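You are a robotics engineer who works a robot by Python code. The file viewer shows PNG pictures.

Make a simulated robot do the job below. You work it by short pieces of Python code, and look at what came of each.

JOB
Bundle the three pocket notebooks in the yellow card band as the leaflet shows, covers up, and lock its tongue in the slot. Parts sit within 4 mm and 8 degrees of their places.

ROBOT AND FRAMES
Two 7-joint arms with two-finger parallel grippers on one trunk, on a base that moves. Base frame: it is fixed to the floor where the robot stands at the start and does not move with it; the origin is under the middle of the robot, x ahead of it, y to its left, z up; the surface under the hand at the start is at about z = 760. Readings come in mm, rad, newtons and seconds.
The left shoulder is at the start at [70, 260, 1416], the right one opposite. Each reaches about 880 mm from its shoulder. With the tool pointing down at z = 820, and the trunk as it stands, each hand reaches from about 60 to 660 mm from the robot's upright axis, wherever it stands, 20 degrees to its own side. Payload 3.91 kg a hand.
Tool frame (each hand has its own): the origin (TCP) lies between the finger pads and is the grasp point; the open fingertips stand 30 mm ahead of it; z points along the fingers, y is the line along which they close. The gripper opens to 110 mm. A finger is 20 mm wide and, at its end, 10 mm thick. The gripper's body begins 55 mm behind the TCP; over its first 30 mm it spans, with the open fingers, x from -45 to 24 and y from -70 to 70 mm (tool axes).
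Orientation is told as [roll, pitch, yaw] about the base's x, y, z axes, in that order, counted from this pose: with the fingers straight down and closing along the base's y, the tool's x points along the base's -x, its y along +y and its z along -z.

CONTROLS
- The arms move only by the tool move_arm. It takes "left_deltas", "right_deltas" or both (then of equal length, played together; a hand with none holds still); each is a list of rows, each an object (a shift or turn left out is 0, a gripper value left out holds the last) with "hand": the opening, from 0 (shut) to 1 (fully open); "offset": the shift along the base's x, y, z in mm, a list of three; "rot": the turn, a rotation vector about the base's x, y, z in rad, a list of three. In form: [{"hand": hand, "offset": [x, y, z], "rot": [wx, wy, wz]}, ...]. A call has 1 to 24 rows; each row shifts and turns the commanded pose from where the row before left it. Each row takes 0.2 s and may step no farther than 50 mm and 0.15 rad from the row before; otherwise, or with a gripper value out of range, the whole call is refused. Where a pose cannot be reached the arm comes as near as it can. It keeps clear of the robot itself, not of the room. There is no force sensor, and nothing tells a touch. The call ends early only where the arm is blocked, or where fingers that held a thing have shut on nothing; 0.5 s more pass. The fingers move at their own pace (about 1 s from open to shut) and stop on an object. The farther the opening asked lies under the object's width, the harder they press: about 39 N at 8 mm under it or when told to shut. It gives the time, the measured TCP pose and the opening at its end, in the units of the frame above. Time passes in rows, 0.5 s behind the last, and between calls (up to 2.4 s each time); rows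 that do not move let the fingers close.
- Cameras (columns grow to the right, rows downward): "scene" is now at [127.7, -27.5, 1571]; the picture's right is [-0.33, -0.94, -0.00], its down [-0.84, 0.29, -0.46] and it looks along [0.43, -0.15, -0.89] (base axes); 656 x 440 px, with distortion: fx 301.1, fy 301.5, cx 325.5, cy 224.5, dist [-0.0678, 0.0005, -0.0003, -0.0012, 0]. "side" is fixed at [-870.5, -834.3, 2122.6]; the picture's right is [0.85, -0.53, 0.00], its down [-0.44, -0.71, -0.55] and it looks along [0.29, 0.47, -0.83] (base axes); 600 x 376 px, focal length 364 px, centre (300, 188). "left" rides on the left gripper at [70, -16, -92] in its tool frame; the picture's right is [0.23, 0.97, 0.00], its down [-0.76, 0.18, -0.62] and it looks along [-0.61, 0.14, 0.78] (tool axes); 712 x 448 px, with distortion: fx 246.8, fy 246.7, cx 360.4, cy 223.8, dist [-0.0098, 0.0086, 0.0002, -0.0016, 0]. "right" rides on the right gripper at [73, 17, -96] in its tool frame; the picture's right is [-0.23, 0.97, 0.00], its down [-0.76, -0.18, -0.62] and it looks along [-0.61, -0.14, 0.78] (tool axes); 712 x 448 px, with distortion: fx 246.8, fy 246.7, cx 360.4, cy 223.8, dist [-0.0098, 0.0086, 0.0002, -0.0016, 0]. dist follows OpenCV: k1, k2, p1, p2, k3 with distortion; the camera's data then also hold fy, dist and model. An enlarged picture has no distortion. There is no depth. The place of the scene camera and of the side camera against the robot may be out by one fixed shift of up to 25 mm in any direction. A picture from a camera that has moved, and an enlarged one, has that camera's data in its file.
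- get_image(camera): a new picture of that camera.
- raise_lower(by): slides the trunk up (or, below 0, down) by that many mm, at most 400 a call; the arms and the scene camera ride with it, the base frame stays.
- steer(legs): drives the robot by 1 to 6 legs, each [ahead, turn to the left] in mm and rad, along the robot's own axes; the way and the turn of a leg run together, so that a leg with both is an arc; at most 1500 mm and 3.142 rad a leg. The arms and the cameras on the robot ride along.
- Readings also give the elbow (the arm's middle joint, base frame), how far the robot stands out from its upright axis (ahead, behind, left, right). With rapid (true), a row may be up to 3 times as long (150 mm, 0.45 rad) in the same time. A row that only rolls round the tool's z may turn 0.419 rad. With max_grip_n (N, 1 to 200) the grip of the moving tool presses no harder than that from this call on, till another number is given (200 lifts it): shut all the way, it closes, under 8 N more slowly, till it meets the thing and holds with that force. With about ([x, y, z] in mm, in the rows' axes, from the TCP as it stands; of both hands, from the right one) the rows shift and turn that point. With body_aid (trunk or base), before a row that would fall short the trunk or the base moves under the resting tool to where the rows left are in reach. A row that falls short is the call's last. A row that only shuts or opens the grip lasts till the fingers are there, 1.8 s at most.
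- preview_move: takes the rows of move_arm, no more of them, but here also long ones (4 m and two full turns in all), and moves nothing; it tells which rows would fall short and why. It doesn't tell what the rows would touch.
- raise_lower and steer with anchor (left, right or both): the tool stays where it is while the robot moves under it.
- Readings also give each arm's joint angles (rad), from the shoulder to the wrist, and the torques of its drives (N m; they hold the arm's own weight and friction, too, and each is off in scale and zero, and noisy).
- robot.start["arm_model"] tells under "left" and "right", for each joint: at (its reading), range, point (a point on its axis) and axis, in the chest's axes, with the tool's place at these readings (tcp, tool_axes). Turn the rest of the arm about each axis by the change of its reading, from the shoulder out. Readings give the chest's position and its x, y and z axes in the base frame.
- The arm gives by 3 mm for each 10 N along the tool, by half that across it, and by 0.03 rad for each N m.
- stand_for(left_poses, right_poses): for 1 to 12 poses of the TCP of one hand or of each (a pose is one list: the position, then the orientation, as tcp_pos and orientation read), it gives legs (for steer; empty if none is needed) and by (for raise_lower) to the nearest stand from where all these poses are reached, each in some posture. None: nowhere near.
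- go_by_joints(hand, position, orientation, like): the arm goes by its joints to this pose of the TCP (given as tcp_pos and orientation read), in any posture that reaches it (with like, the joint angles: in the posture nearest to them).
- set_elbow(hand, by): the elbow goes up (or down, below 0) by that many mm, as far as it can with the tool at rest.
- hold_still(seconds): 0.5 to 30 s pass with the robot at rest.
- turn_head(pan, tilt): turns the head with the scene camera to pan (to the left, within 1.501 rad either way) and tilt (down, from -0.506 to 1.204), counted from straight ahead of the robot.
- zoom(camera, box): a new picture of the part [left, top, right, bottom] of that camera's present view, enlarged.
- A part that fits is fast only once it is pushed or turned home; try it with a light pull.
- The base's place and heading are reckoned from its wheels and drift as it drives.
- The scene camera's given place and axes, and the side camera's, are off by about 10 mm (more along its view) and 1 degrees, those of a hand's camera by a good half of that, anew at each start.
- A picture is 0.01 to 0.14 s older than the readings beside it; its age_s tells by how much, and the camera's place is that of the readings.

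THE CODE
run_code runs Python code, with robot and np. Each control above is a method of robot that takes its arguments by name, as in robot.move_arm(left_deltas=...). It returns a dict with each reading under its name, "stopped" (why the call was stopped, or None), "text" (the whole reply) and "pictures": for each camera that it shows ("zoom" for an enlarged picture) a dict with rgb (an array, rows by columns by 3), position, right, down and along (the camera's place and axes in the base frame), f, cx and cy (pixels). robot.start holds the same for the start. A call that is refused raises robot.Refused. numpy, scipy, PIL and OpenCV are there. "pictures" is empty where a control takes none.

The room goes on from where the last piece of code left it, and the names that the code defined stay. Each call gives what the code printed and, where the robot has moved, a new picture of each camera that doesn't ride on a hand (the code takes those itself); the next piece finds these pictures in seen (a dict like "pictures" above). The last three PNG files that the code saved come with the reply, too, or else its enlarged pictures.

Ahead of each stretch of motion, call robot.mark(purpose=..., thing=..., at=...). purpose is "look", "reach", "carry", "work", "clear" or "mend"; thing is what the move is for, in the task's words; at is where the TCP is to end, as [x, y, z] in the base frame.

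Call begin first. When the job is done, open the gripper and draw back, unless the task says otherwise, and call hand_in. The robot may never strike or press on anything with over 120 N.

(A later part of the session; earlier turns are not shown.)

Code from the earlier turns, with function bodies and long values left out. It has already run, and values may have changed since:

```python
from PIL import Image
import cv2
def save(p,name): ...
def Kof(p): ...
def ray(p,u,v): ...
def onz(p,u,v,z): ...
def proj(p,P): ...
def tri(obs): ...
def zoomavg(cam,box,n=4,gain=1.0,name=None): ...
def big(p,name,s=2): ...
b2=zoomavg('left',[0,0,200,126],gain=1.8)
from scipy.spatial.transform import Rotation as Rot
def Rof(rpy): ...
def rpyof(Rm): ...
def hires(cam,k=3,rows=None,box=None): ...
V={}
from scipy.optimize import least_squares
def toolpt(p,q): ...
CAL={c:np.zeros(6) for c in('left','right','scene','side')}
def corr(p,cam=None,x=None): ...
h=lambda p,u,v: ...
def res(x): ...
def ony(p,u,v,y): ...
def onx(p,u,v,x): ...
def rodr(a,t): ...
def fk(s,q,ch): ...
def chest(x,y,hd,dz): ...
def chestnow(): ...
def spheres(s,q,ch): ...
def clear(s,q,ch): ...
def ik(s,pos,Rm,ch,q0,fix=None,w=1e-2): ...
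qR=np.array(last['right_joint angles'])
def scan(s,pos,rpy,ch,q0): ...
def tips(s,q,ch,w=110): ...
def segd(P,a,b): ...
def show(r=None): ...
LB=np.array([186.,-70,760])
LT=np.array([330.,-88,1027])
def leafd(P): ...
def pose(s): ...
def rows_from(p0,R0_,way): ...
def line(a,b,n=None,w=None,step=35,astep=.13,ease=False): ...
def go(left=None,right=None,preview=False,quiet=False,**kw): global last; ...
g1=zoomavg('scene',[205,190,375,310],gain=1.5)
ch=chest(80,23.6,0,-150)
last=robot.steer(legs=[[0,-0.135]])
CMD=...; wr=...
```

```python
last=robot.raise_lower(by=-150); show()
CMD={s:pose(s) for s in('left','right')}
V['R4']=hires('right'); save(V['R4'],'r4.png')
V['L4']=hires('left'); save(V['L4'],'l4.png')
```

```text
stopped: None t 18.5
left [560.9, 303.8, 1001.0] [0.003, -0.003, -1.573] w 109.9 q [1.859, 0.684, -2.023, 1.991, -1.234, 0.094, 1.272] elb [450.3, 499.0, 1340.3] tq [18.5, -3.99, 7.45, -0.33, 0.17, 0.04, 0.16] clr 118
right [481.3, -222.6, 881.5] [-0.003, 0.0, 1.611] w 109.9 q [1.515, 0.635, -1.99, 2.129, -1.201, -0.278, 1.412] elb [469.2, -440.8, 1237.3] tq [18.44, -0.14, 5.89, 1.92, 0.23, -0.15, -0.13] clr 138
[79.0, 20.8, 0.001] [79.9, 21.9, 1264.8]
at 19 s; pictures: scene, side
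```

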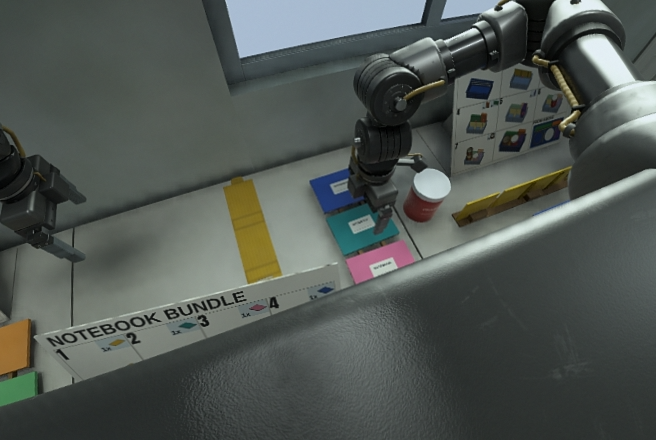

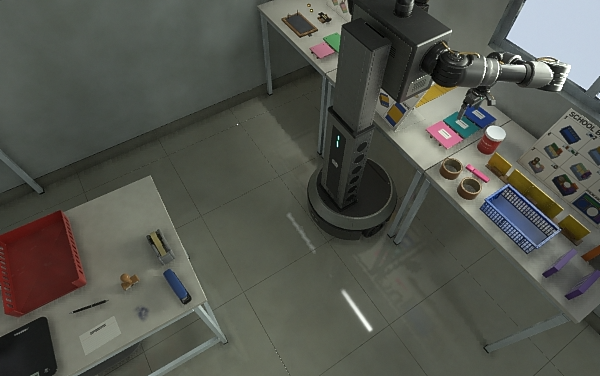

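View /workdir/runs/start0/r3.png

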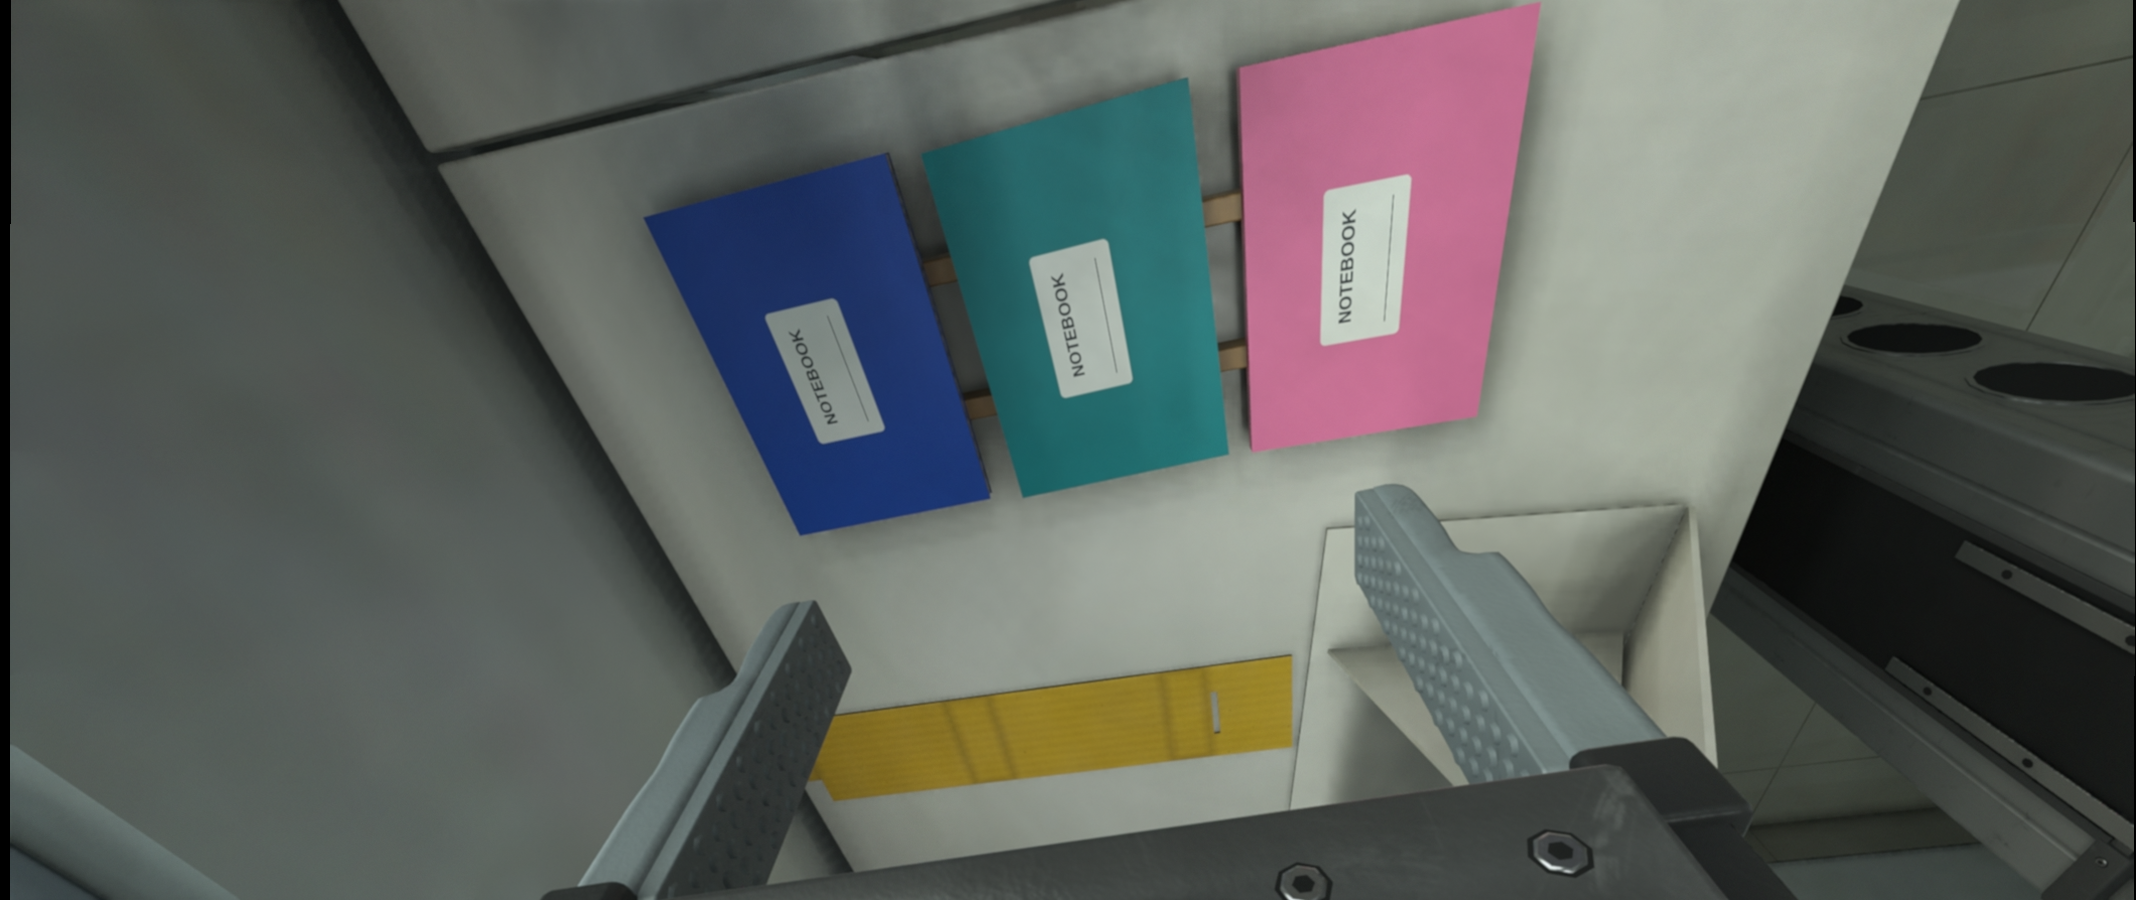

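View /workdir/runs/start0/r4.png

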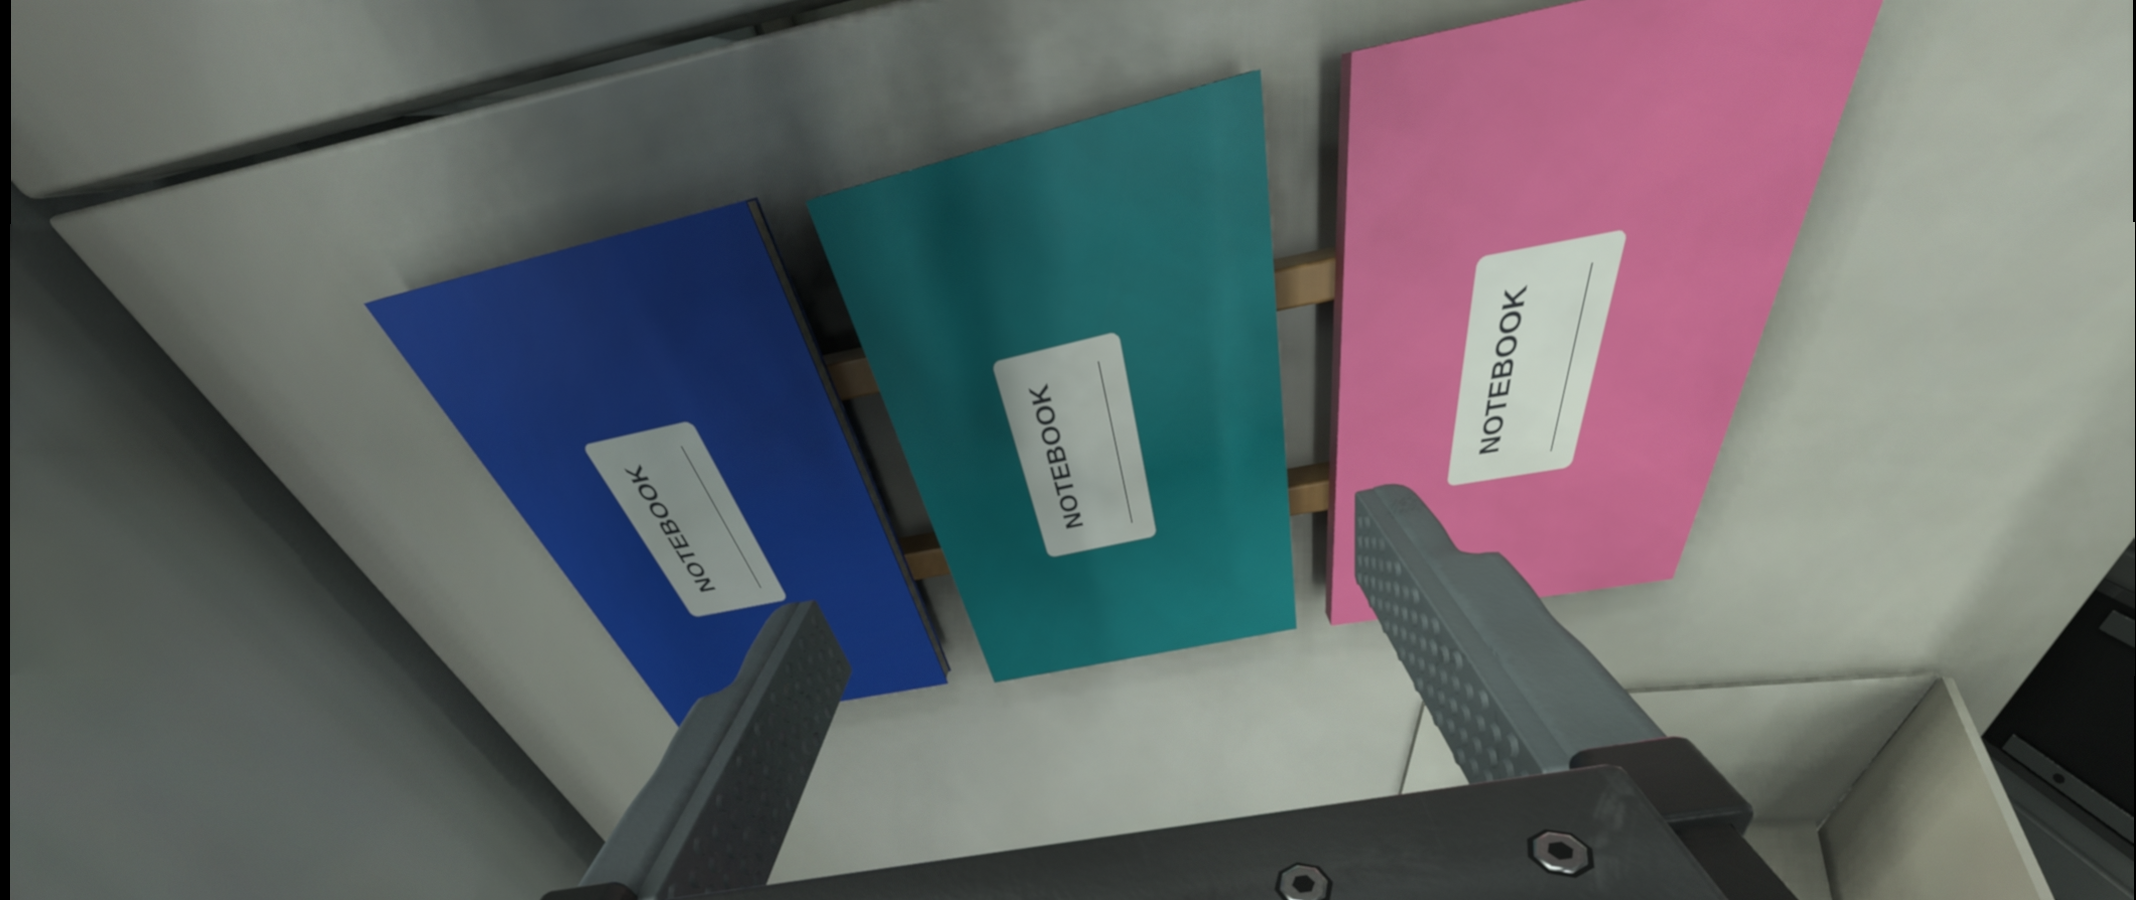

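View /workdir/runs/start0/l4.png

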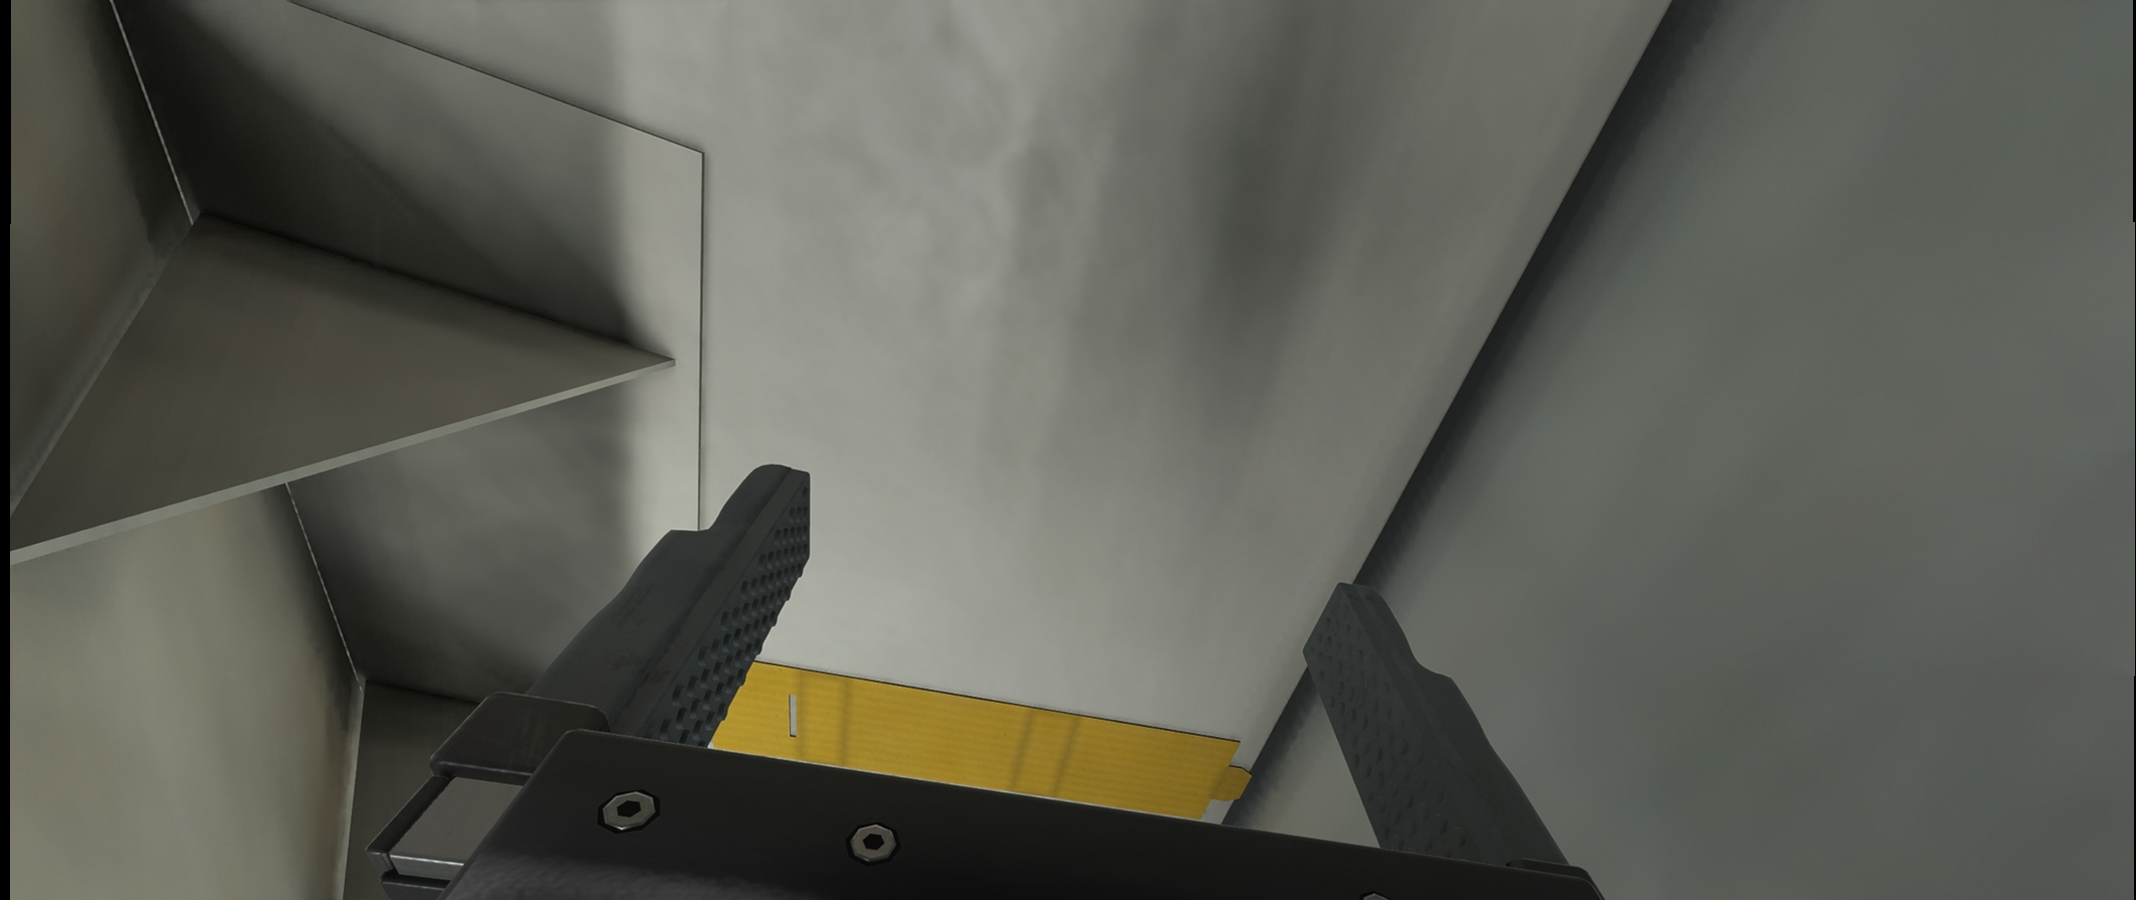

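```python
from scipy.ndimage import map_coordinates,gaussian_filter1d
def edgepts(p,q,A,B,Cin,rng=10,n=9,t0=.08,t1=.92,thr=2.0):
    "sub-pixel points of the first edge met going outward from the face holding Cin"
    im=p['rgb'].astype(np.float32); H,W=im.shape[:2]; out=[]
    for t in np.linspace(t0,t1,n):
        P=A+(B-A)*t; u0,u1,uc=proj(q,[P,P+(B-A)*.01,Cin]); d=(u1-u0)/np.linalg.norm(u1-u0); nn=np.array([-d[1],d[0]])
        if nn@(uc-u0)>0: nn=-nn
        if not(rng+18<u0[0]<W-rng-10 and rng+8<u0[1]<H-rng-8): continue
        s=np.arange(-rng,rng+.01,.25); g=u0+s[:,None,None]*nn+np.arange(-5,6)[None,:,None]*d
        pr=np.stack([map_coordinates(im[...,c],[g[...,1],g[...,0]],order=1).mean(1) for c in range(3)],1)
        gr=np.linalg.norm(gaussian_filter1d(pr,2.5,axis=0,order=1),axis=1)*4
        pk=[i for i in range(1,len(s)-1) if gr[i]>=gr[i-1] and gr[i]>gr[i+1] and gr[i]>max(thr,.3*gr.max())]
        if pk: out.append((u0+s[pk[0]]*nn,pr[:6].mean(0)))
    return out
def iscol(c,n):
    r,g,b=c
    return {'blue':b>1.4*g and b>1.8*r,'teal':g>1.5*r and .8<b/g<1.25,'pink':r>1.3*g and b>1.05*g,'band':r>1.8*b and g>1.5*b}[n]
def rect(c,l,w,z):
    x,y,a=c; u=np.array([np.cos(a),np.sin(a),0]); v=np.array([-np.sin(a),np.cos(a),0]); o=np.array([x,y,z])
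    return np.array([o+u*w/2+v*l/2,o+u*w/2-v*l/2,o-u*w/2-v*l/2,o-u*w/2+v*l/2])
views=['R0','R1','R2','R3','R4','L0','L2','L3','L4']
grp={'0':0,'1':1,'2':2,'3':None,'4':None}
FT={'right':[((1356,493),1,1),((1356,580),-1,1),((815,602),1,-1),((851,669),-1,-1)],'left':[((1339,584),1,1),((1304,652),-1,1),((809,474),1,-1),((809,556),-1,-1)]}
def unpack(x):
    d={}; i=0
    for k,n in [('left',6),('right',6),('blue',3),('teal',3),('pink',3),('band',3),('dim',6),('ft',3),('g',9)]+[(v,6) for v in views]:
        d[k]=x[i:i+n]; i+=n
    return d
def camof(d,v):
    p=V[v]; q=corr(p,x=d[p['cam']]); e=d[v]; Rm=Rot.from_rotvec(e[3:]/1000).as_matrix(); pos=p['tcp']+e[:3]+Rm@(q['position']-p['tcp'])
    g=grp[v[1]]
    if g is not None:
        o=d['g'][3*g:3*g+3]; Rg=rodr([0,0,1],o[2]/1000); pos=Rg@pos+[o[0],o[1],0]; Rm=Rg@Rm
    q['position']=pos
    for k in('right','down','along'): q[k]=Rm@q[k]
    return q
def objs(d):
    l,w,z,bl,bw,bz=d['dim']
    o={n:rect(d[n],l,w,z) for n in('blue','teal','pink')}; o['band']=rect(d['band'],bw,bl,bz); return o
MAN=[('R3','blue',0,(800,535)),('R3','blue',1,(644,218)),('R3','teal',0,(1023,497)),('R3','teal',2,(1188,78)),('R3','pink',0,(1253,451)),('R3','pink',3,(1478,415)),('R3','band',2,(1292,656)),('R3','band',3,(1292,746)),('R3','band',0,(833,801)),
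('R4','teal',0,(995,682)),('R4','teal',1,(807,202)),('R4','teal',2,(1260,70)),('R4','teal',3,(1297,628)),('R4','pink',3,(1673,577)),
('R0','blue',0,(1553,480)),('R0','blue',1,(1256,544)),('R0','teal',0,(1601,201)),('R0','band',1,(1785,536)),('L0','band',1,(785,441)),('L0','band',0,(935,471)),('L0','blue',1,(26,136)),('L4','band',0,(1240,742))]
def lined(uv,a,b):
    d=(b-a)/np.linalg.norm(b-a); return (uv[:,0]-a[0])*d[1]-(uv[:,1]-a[1])*d[0]
def res2(x,E):
    d=unpack(x); O=objs(d); r=[d['left']/[5,5,9,9,9,9],d['right']/[5,5,9,9,9,9],d['g']/np.tile([3,3,6],3),(d['ft']-[9,55,30])/[2,.7,.5],(d['dim'][:2]-[148,105])/1.5]
    C={v:camof(d,v) for v in views}
    for v in views: r.append(d[v]/[.5,.5,.5,1.5,1.5,1.5])
    for s,v in(('right','R0'),('left','L0')):
        q=corr(V[v],x=d[s]); r.append((proj(q,toolpt(V[v],[[a*d['ft'][0],b*d['ft'][1],d['ft'][2]] for _,a,b in FT[s]]))-[u for u,_,_ in FT[s]]).ravel()/2)
    PR={(v,n):proj(C[v],O[n]) for v in views for n in O}
    for v,n,i,uv in MAN: r.append((PR[v,n][i]-uv)/3)
    for v,n,i,uv in E: r.append(lined(uv,PR[v,n][i],PR[v,n][(i+1)%4])/1.2)
    return np.concatenate(r)
x=np.concatenate([CAL['left'],CAL['right'],[600,-220,.024,480,-222,.043,359,-224,-.007,558,35,0],[148,105,781,333,80,761],[9,55,30],np.zeros(9+6*len(views))])
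x=least_squares(res2,x,args=([],)).x
for rng in(9,4):
    d=unpack(x);O=objs(d);E=[]
    for v in views:
        q=camof(d,v)
        for n,c in O.items():
            for i in range(4):
                if min((c-q['position'])@q['along'])<20: continue
                e=[u for u,col in edgepts(V[v],q,c[i],c[(i+1)%4],c.mean(0),rng=rng) if iscol(col,n)]
                if len(e)>=2: E.append((v,n,i,np.array(e)))
    so=least_squares(res2,x,args=(E,),loss='soft_l1'); x=so.x
d=unpack(x); sd=unpack(np.sqrt(np.diag(np.linalg.inv(so.jac.T@so.jac))))
for k in d: print(k,d[k],' +-',sd[k].round(2))
print(len(E),np.median(np.abs(so.fun)))
for v in views: print(v,Rof(V[v]['rpy']).T@(V[v]['position']-V[v]['tcp']))
```

```text
left [  1.076  -0.066 -17.737  -8.566   8.368   4.478]  +- [0.42 0.53 1.42 2.14 1.74 1.73]
right [ -0.454  -2.44  -10.823   7.973   0.022  -9.714]  +- [0.33 0.5  1.31 1.49 1.54 1.64]
blue [ 599.34  -221.404    0.028]  +- [0.56 0.68 0.  ]
teal [ 479.251 -222.748    0.046]  +- [0.5  0.61 0.  ]
pink [ 359.13  -224.033   -0.007]  +- [0.56 0.65 0.  ]
band [557.177  34.662  -0.003]  +- [0.67 0.62 0.  ]
dim [148.167 105.188 781.268 334.546  79.848 761.236]  +- [0.28 0.21 1.24 0.54 0.2  1.29]
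ft [ 9.528 56.219 30.02 ]  +- [0.21 0.47 0.5 ]
g [ 0.153 -0.246 -2.477  1.099 -0.172  6.378  1.909  0.008  2.23 ]  +- [0.84 1.18 1.74 1.03 1.5  2.14 0.85 1.29 1.81]
R0 [-0.016  0.213 -0.354  0.003  0.303  0.085]  +- [0.47 0.54 0.49 1.16 1.33 1.33]
R1 [ 0.029 -0.005  1.12   0.617 -0.108  0.281]  +- [0.5  0.49 0.51 1.4  1.44 1.47]
R2 [ 0.109 -0.045 -0.099 -0.093 -0.168 -0.113]  +- [0.5  0.48 0.39 1.19 1.42 1.35]
R3 [-0.428  0.243 -0.246 -0.645 -0.179 -0.179]  +- [0.48 0.48 0.38 1.38 1.18 1.04]
R4 [ 0.26  -0.499  0.531  0.258 -0.146  0.038]  +- [0.45 0.53 0.42 1.32 1.07 1.05]
L0 [ 0.02  -0.221 -0.497  0.095 -0.077  0.042]  +- [0.48 0.54 0.74 1.4  1.45 1.29]
L2 [-0.062  0.045 -0.054  0.218  0.297 -0.16 ]  +- [0.49 0.48 0.48 1.3  1.39 1.35]
L3 [ 0.117  0.194  0.091  0.28  -0.237  0.636]  +- [0.48 0.51 0.48 1.22 1.26 1.43]
L4 [-0.099 -0.035  0.106 -0.564 -0.154 -0.683]  +- [0.46 0.47 0.47 1.35 1.29 1.43]
69 0.17182539517557277
R0 [ 72.003  17.3   -96.572]
R1 [ 73.448  18.761 -95.073]
R2 [ 72.19   17.922 -97.172]
R3 [ 70.148  15.927 -97.164]
R4 [ 69.98  16.54 -95.35]
L0 [ 69.904 -18.237 -92.879]
L2 [ 70.048 -16.612 -93.527]
L3 [ 69.485 -17.061 -92.426]
L4 [ 69.779 -18.474 -93.366]
at 19 s; pictures: none, as the robot has not moved
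```

```python
def camR(p): return np.stack([p['right'],p['down'],p['along']],1)
NOM={}
for s in('left','right'):
    vs=[v for v in views if V[v]['cam']==s]
    rr=Rot.from_matrix([Rof(V[v]['rpy']).T@camR(V[v]) for v in vs])
    NOM[s]=(np.mean([Rof(V[v]['rpy']).T@(V[v]['position']-V[v]['tcp']) for v in vs],0),rr.mean().as_matrix())
    print(s,NOM[s][0],((rr*rr.mean().inv()).as_rotvec()*1000).round(1).tolist())
def toolR(p):
    return Rot.from_matrix([Rof(p['rpy']),camR(p)@NOM[p['cam']][1].T]).mean().as_matrix()
def toolpt(p,q): return p['tcp']+np.atleast_2d(q)@p.setdefault('Rt',toolR(p)).T
def corr(p,cam=None,x=None):
    cam=cam or p['cam']; x=CAL[cam] if x is None else x
    if 'tcp' in p:
        if 'Rt' not in p: p['Rt']=toolR(p)
        Rc=p['Rt']@NOM[cam][1]; pos=p['tcp']+p['Rt']@NOM[cam][0]
    else: Rc=camR(p); pos=np.array(p['position'])
    Rn=Rc@Rot.from_rotvec(x[3:]/1000).as_matrix()
    q=dict(p); q['position']=pos+Rc@x[:3]; q['right'],q['down'],q['along']=Rn.T
    return q
def res3(x,E):
    r=res2(x,E); r[22]*=.35; r[24:26]*=5; return r
so=least_squares(res3,x,args=(E,),loss='soft_l1'); x=so.x
d=unpack(x); sd=unpack(np.sqrt(np.diag(np.linalg.inv(so.jac.T@so.jac))))
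for k in d: print(k,d[k],' +-',sd[k].round(2))
CAL['left']=d['left'].copy();CAL['right']=d['right'].copy(); D0=d
def ortho(q,xr,yr,z,s=5,grid=10,gain=1.3):
    "top view: columns = +x, rows = -y"
    xs=np.arange(xr[0],xr[1],1/s); ys=np.arange(yr[1],yr[0],-1/s); X,Y=np.meshgrid(xs,ys)
    P=np.stack([X,Y,np.full_like(X,z)],-1)-q['position']; dd=P@q['along']
    u=(P@q['right'])/dd*q['f']+q['cx']; v=(P@q['down'])/dd*q['f']+q['cy']
    return np.clip(cv2.remap(q['rgb'],u.astype(np.float32),v.astype(np.float32),cv2.INTER_CUBIC)*float(gain),0,255).astype(np.uint8),xs,ys
from scipy.signal import find_peaks
ims=[]
for v,q in [('R3',camof(d,'R3')),('L3',camof(d,'L3')),('L4',camof(d,'L4')),('L0',camof(d,'L0')),('g1',corr(g1))]:
    im,xs,ys=ortho(q,(380,755),(-10,80),761.2,s=4); ims.append(im)
    pr=im[(ys>22)&(ys<48)].astype(float).mean(0); g=gaussian_filter1d(pr[:,0],5)-gaussian_filter1d(pr[:,0],25)
    yl=pr[:,0]>1.6*pr[:,2]
    print(v,'creases',xs[find_peaks(-g,height=2.5)[0]],'yellow edges',xs[1:][yl[1:]!=yl[:-1]])
Image.fromarray(np.vstack(ims)).save('o.png')
```

```text
left [ 69.804 -17.596 -93.049] [[1.2, -1.2, -0.3], [0.4, 0.4, 1.0], [-2.0, 0.2, 0.9], [0.3, 0.6, -1.6]]
right [ 71.554  17.29  -96.266] [[-0.5, -0.2, -0.7], [0.5, 1.3, -0.6], [0.4, 1.0, -0.1], [-0.1, -0.9, 0.5], [-0.3, -1.2, 0.9]]
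left [  0.258  -0.382 -17.353  -9.284   8.77    3.459]  +- [0.41 0.53 1.39 2.17 1.71 1.72]
right [ -0.655  -2.735 -10.55    7.588   1.177 -10.476]  +- [0.33 0.49 1.27 1.46 1.51 1.63]
blue [ 598.499 -222.673    0.03 ]  +- [0.49 0.66 0.  ]
teal [ 478.503 -224.182    0.047]  +- [0.45 0.6  0.  ]
pink [ 358.49  -225.64    -0.005]  +- [0.49 0.64 0.  ]
band [556.205  33.468  -0.002]  +- [0.65 0.62 0.  ]
dim [148.041 105.098 780.991 334.831  79.958 760.669]  +- [0.19 0.15 1.18 0.51 0.2  1.25]
ft [ 9.491 56.023 30.019]  +- [0.21 0.46 0.5 ]
g [-1.042 -1.367 -2.494 -2.302 -0.981  6.026  0.92   0.146  0.836]  +- [0.82 1.2  1.76 1.01 1.54 2.19 0.86 1.3  1.81]
R0 [ 0.066  0.199 -0.283  0.068  0.094  0.063]  +- [0.48 0.52 0.46 1.16 1.3  1.34]
R1 [-0.051 -0.026  0.035  0.662  0.086  0.478]  +- [0.5  0.5  0.36 1.41 1.44 1.54]
R2 [-0.111 -0.168  0.26   0.228  0.415  0.348]  +- [0.49 0.51 0.41 1.2  1.48 1.39]
R3 [ 0.012  0.36   0.446 -0.208 -0.842 -0.395]  +- [0.39 0.46 0.38 1.27 1.28 1.07]
R4 [ 0.207 -0.146 -0.376  0.428 -0.296 -0.292]  +- [0.4  0.43 0.36 1.34 1.08 1.08]
L0 [-0.094 -0.244 -0.244 -0.269  0.234 -0.189]  +- [0.48 0.54 0.55 1.41 1.46 1.31]
L2 [ 0.138  0.173 -0.037  0.592 -0.463  0.62 ]  +- [0.5  0.51 0.47 1.39 1.43 1.46]
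L3 [ 0.209  0.093  0.078  0.046 -0.788  0.636]  +- [0.52 0.48 0.48 1.22 1.44 1.45]
L4 [-0.47  -0.202  0.133 -1.062  0.784 -1.561]  +- [0.68 0.52 0.49 1.53 1.51 1.88]
R3 creases [382.5  438.75 443.5  471.   585.   614.75 724.   733.75 746.25] yellow edges [389.   437.   441.25 725.5 ]
L3 creases [394.5  437.75 470.75 584.75 614.5  724.   745.5 ] yellow edges [398.   437.25 440.75 743.75]
L4 creases [396.25 437.5  443.75 471.   585.25 614.75 724.25 745.75] yellow edges [398.75 437.25 440.75 744.  ]
L0 creases [529.   584.75 614.75 723.75 745.25] yellow edges [529.5 743.5]
g1 creases [400.5  441.5  472.25 586.25 616.   725.5  746.75] yellow edges [410.5  437.75 441.5  745.25]
at 19 s; pictures: o.png
```

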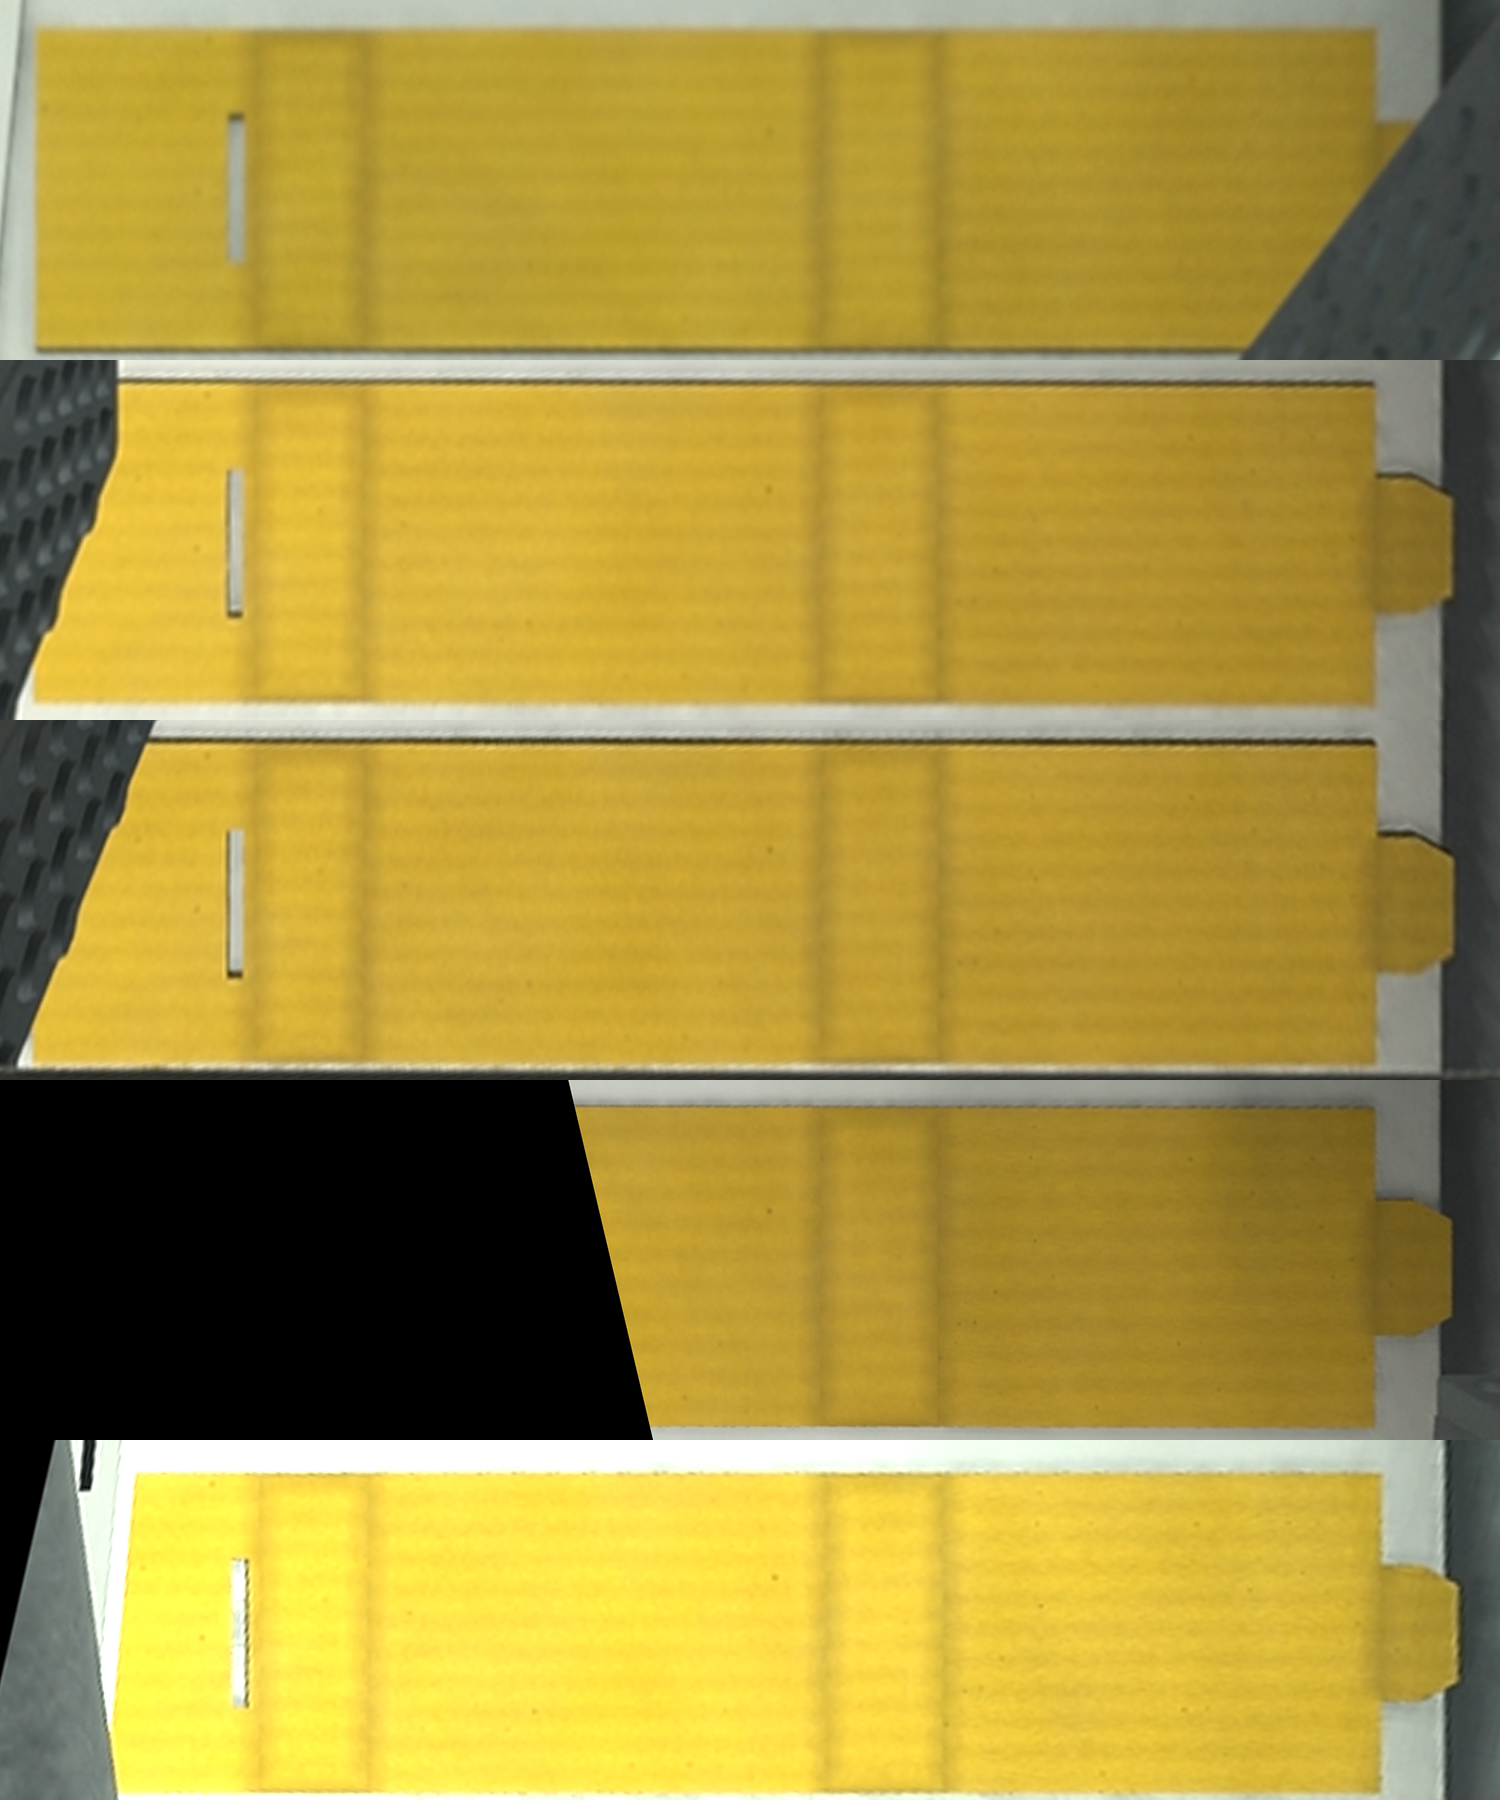

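```python
q=camof(d,'R4'); O=objs(d)
print('pink thickness',onx(q,1341,55,O['pink'][1][0]),onx(q,1352,53,O['pink'][1][0]),onx(q,1326,612,O['pink'][0][0]),onx(q,1332,624,O['pink'][0][0]))
q=camof(d,'L0'); qb=dict(b2); qb.update({k:q[k] for k in('position','right','down','along')})
print('blue',ony(qb,980/2,514/2,O['blue'][0][1]),ony(qb,1008/2,510/2,O['blue'][0][1]))
Rt=Rof([0,0,np.pi/2+.047])
go(right=line(CMD['right'],([478.5,-224.2,818],Rt),n=3,ease=True),quiet=True)
def fitrect(p,n,c0,z,l=148,w=105,freez=False,rng=10,edges=range(4),q=None):
    q=q or corr(p); x=np.array([*c0,z],float)
    for rg in(rng,4):
        c=rect(x[:3],l,w,x[3]); E=[]
        for i in edges:
            e=[u for u,col in edgepts(p,q,c[i],c[(i+1)%4],c.mean(0),rng=rg,n=21,t0=.03,t1=.97) if iscol(col,n)]
            if len(e)>=2: E.append((i,np.array(e)))
        def f(y):
            pr=proj(q,rect(y[:3],l,w,y[3])); return np.concatenate([lined(e,pr[i],pr[(i+1)%4]) for i,e in E]+[[(y[3]-z)*(0.01 if freez else 300)],(y[:2]-c0[:2])*.01])
        so=least_squares(f,x,loss='cauchy',f_scale=2 if rg>4 else 1); x=so.x
    print(n,x,'edges',[(i,len(e)) for i,e in E],'med %.2f'%np.median(np.abs(so.fun))); return x
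def overlay(p,polys,name,q=None,gain=1.4,crop=None,s=1):
    q=q or corr(p); im=np.clip(p['rgb']*float(gain),0,255).astype(np.uint8).copy()
    for P in polys:
        uv=proj(q,P); cv2.polylines(im,[np.round(uv*16).astype(np.int32)],True,(255,0,0),1,cv2.LINE_AA,4)
    if crop: im=im[crop[1]:crop[3],crop[0]:crop[2]]
    if s!=1: im=cv2.resize(im,None,fx=s,fy=s,interpolation=cv2.INTER_CUBIC)
    Image.fromarray(im).save(name)
p=V['R5']=hires('right',box=[130,0,600,298]); print(p['tcp'],p['rpy'])
fitrect(p,'teal',d['teal'],781,freez=True)
overlay(p,[O['teal']],'o.png')
```

```text
pink thickness [ 410.645 -299.587  773.132] [ 410.645 -299.669  781.724] [ 411.431 -153.274  775.061] [ 411.431 -153.744  782.841]
blue [ 648.828 -147.134  780.718] [ 649.213 -147.134  773.155]
right err [ 1.2  0.4 -3.1] [-0.001  0.001  0.002]
[ 479.7 -223.8  814.9] [0.001 0.001 1.62 ]
teal [ 479.446 -224.121    0.048  780.257] edges [(0, 21), (1, 21), (2, 21), (3, 21)] med 0.22
at 20 s; pictures: scene, side, o.png
```

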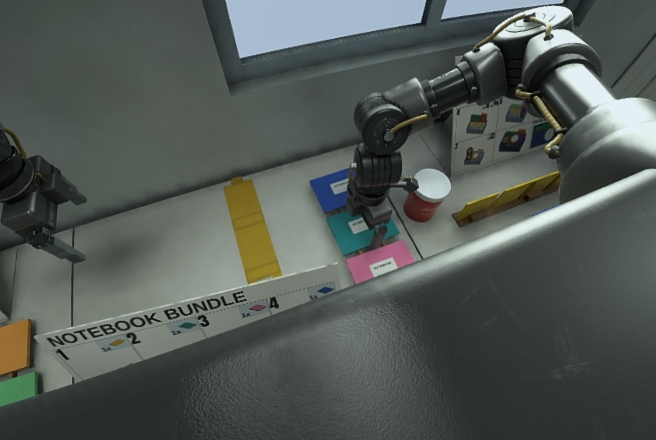

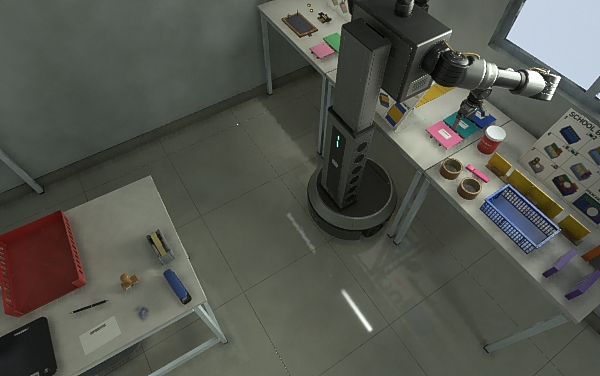

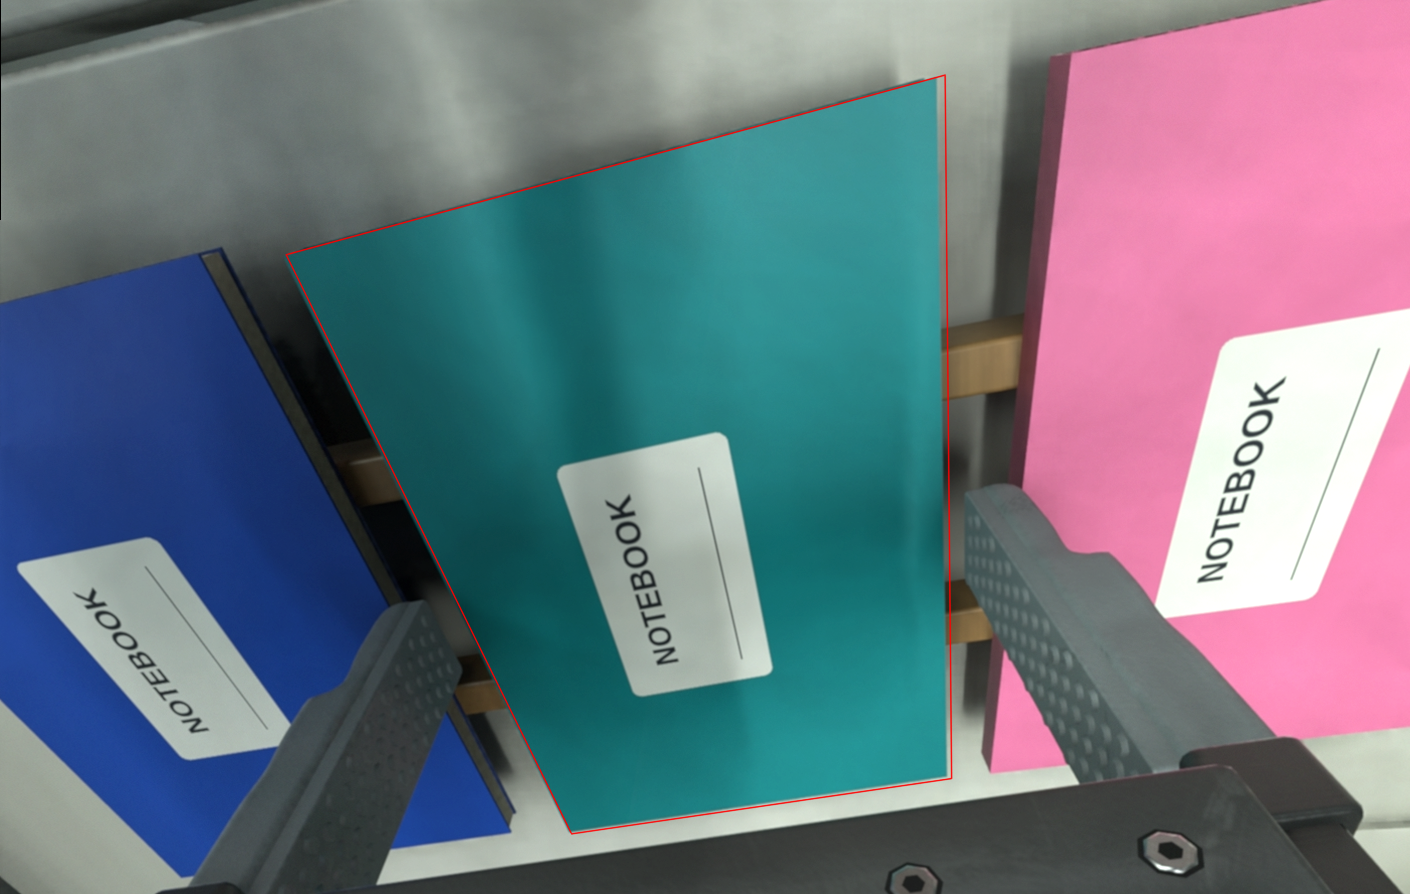

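```python
CMD['right']=(np.array([479.2,-223.9,815.0]),Rt)
g=np.array([479.0,-224.2,804.0])
go(right=[(g+[0,0,3],Rt,None),(g,Rt,None),(g,Rt,None),(g,Rt,90)],max_grip_n=15)
print(last['right_gripper_width'])
RP=Rof([0,0,np.pi/2-.002])
def spline(P,n,Ra,Rb,w=None):
    from scipy.interpolate import PchipInterpolator
    P=np.array(P,float); s=np.r_[0,np.cumsum(np.linalg.norm(np.diff(P,axis=0),axis=1))]; f=PchipInterpolator(s/s[-1],P)
    ks=np.arange(1,n+1)/n; ks=.25*ks+.75*(.5-.5*np.cos(np.pi*ks)); rv=Rot.from_matrix(Rb@Ra.T).as_rotvec()
    return [(f(k),Rot.from_rotvec(rv*(i+1)/n).as_matrix()@Ra,w) for i,k in enumerate(ks)]
if 101<last['right_gripper_width']<106.5:
    robot.mark(purpose='carry',thing='teal notebook',at=[530.5,33.5,793])
    go(right=spline([g,g+[0,1,20],[500,-170,840],[528,-30,835],[530.5,33.5,802]],11,Rt,RP))
    p=V['R6']=hires('right',box=[0,0,712,298]); overlay(p,[O['band']],'o.png')
    fitrect(p,'teal',[*p['tcp'][:2],0],p['tcp'][2]-23.6,freez=True)
    fitrect(p,'band',d['band'],761.3,l=80,w=334.8,freez=True)
```

```text
right err [-0.7  2.   1. ] [-0.001  0.003  0.002]
stopped: None t 21.3
left [559.0, 302.8, 998.4] [0.001, -0.003, -1.573] w 109.9 q [1.855, 0.682, -2.025, 1.991, -1.234, 0.093, 1.272] elb [450.3, 499.0, 1340.3] tq [19.47, -3.24, 8.59, 0.16, 0.07, 0.13, 0.17] clr 116
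right [478.3, -222.2, 805.0] [0.003, 0.001, 1.62] w 104.4 q [1.34, 0.614, -2.016, 1.963, -1.094, -0.387, 1.248] elb [465.4, -432.1, 1181.5] tq [18.98, 1.63, 6.16, 2.86, 0.08, 0.0, -0.06] clr 143
[79.0, 20.8, 0.001] [79.4, 23.4, 1265.4]
104.4
right err [-0.1  0.8  2.9] [0.    0.    0.003]
stopped: None t 24.0
left [559.0, 303.0, 998.4] [0.001, -0.003, -1.573] w 109.9 q [1.854, 0.682, -2.025, 1.991, -1.232, 0.091, 1.272] elb [450.3, 499.0, 1340.3] tq [18.69, -2.79, 8.22, -0.1, 0.05, -0.03, 0.17] clr 116
right [530.4, 34.3, 804.9] [0.0, 0.0, 1.572] w 104.4 q [1.321, -0.077, -1.939, 1.391, -1.185, -0.185, 1.473] elb [510.6, -180.0, 1163.4] tq [21.32, -2.44, 7.0, 1.55, 0.21, 0.04, -0.11] clr 128
[79.0, 20.8, 0.001] [79.2, 23.9, 1266.0]
teal [530.509  33.851   0.001 781.586] edges [(0, 21), (1, 21), (2, 21)] med 0.17
band [557.079  33.349  -0.002 761.689] edges [(0, 15), (1, 13), (2, 21), (3, 7)] med 0.09
at 24 s; pictures: scene, side
```

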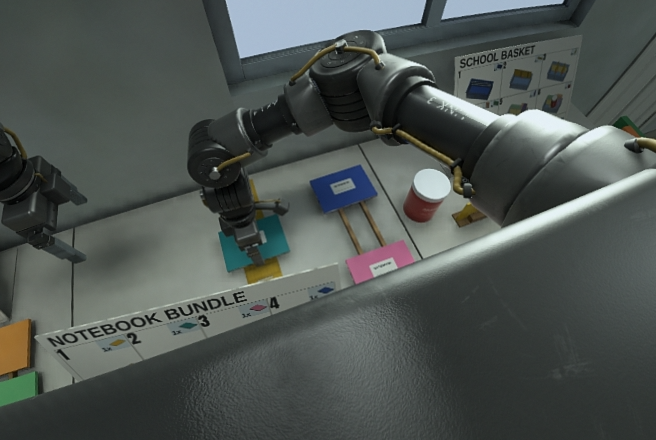

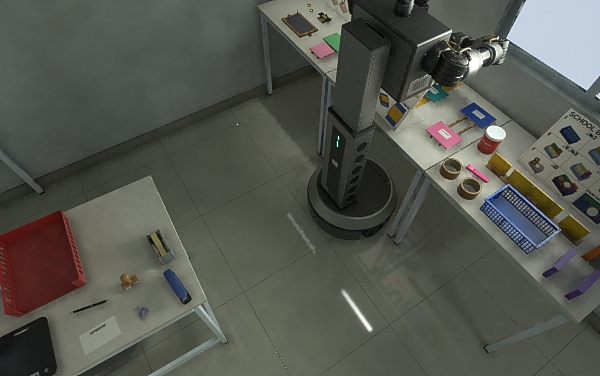

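```python
RP=Rof([0,0,np.pi/2-.004])
c=CMD['right'][0]; g=c+[.9,-.5,-12.2]
go(right=[(g+[0,0,5],RP,None),(g+[0,0,1],RP,None),(g,RP,None)],quiet=True)
p=hires('right',box=[0,100,712,298])
a=fitrect(p,'teal',[*p['tcp'][:2],0],p['tcp'][2]-23.6,freez=True)
b=fitrect(p,'band',d['band'],761.3,l=80,w=334.8,freez=True)
print('rel',a-b,'want x',530.5-556.2)
if a[3]-b[3]<9.5 and abs(a[0]-b[0]+25.7)<1.2:
    robot.mark(purpose='clear',thing='teal notebook',at=(g+[0,0,25]).tolist())
    go(right=[(g,RP,110),(g+[0,0,10],RP,None),(g+[0,0,28],RP,None)],quiet=True)
    p=V['R7']=hires('right',box=[0,0,712,298])
    a=fitrect(p,'teal',[531,33.5,0],769.5,freez=True); b=fitrect(p,'band',d['band'],761.3,l=80,w=334.8,freez=True); print('rel',a-b)
    robot.mark(purpose='reach',thing='pink notebook',at=[358.8,-225.6,804])
    Rk=Rof([0,0,np.pi/2-.007])
    w=spline([CMD['right'][0],[520,-40,838],[485,-150,842],[420,-212,840],[365,-226,832],[358.8,-226.2,816]],13,RP,Rk)
    pv=go(right=w,preview=True);print(pv)
    if 'every' in pv:
        go(right=w)
        p=V['R8']=hires('right',box=[130,0,600,298]); print(p['tcp'],p['rpy'])
        a=fitrect(p,'pink',d['pink'],780.3,freez=True); print('rel tcp',a[[0,1,3]]-p['tcp'],a[2]-(rpyof(p['Rt'])[2]-np.pi/2))
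        overlay(p,[rect(a[:3],148,105,a[3])],'o2.png')
```

```text
right err [-0.4  0.1  3.7] [-0.001  0.    -0.004]
teal [531.083  30.182  -0.008 770.182] edges [(0, 20), (2, 17), (3, 21)] med 0.22
band [556.54   33.456  -0.002 762.394] edges [(0, 16), (1, 8), (2, 17), (3, 7)] med 0.05
rel [-25.457  -3.274  -0.006   7.788] want x -25.700000000000045
right err [ 0.4 -0.2  2.3] [-0.001  0.    -0.004]
teal [531.815  32.206  -0.01  768.444] edges [(0, 21), (1, 21), (2, 21), (3, 21)] med 0.27
band [557.439  33.27   -0.003 760.945] edges [(0, 15), (1, 14), (2, 21), (3, 7)] med 0.22
rel [-25.623  -1.065  -0.006   7.499]
every row is in reach
right err [-2.   0.8  2.4] [-0.001  0.    -0.001]
stopped: None t 29.3
left [558.9, 302.7, 998.5] [0.001, -0.001, -1.573] w 109.9 q [1.855, 0.682, -2.025, 1.991, -1.234, 0.093, 1.272] elb [450.3, 499.0, 1340.3] tq [18.75, -3.78, 8.19, 0.72, 0.0, 0.07, 0.07] clr 117
right [356.8, -225.4, 818.4] [0.0, 0.001, 1.563] w 110.1 q [1.258, 0.618, -2.087, 2.351, -1.223, -0.665, 1.684] elb [452.5, -435.6, 1152.6] tq [14.8, 1.33, 4.01, 4.91, 0.12, -0.11, -0.06] clr 81
[79.0, 20.8, 0.001] [80.2, 23.8, 1265.5]
[ 356.8 -225.4  818.4] [0.    0.001 1.563]
pink [ 358.48  -224.345   -0.006  781.343] edges [(0, 21), (1, 21), (2, 21), (3, 21)] med 0.17
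rel tcp [  1.68    1.055 -37.057] -0.00017557531140472565
at 29 s; pictures: scene, side, o2.png
```

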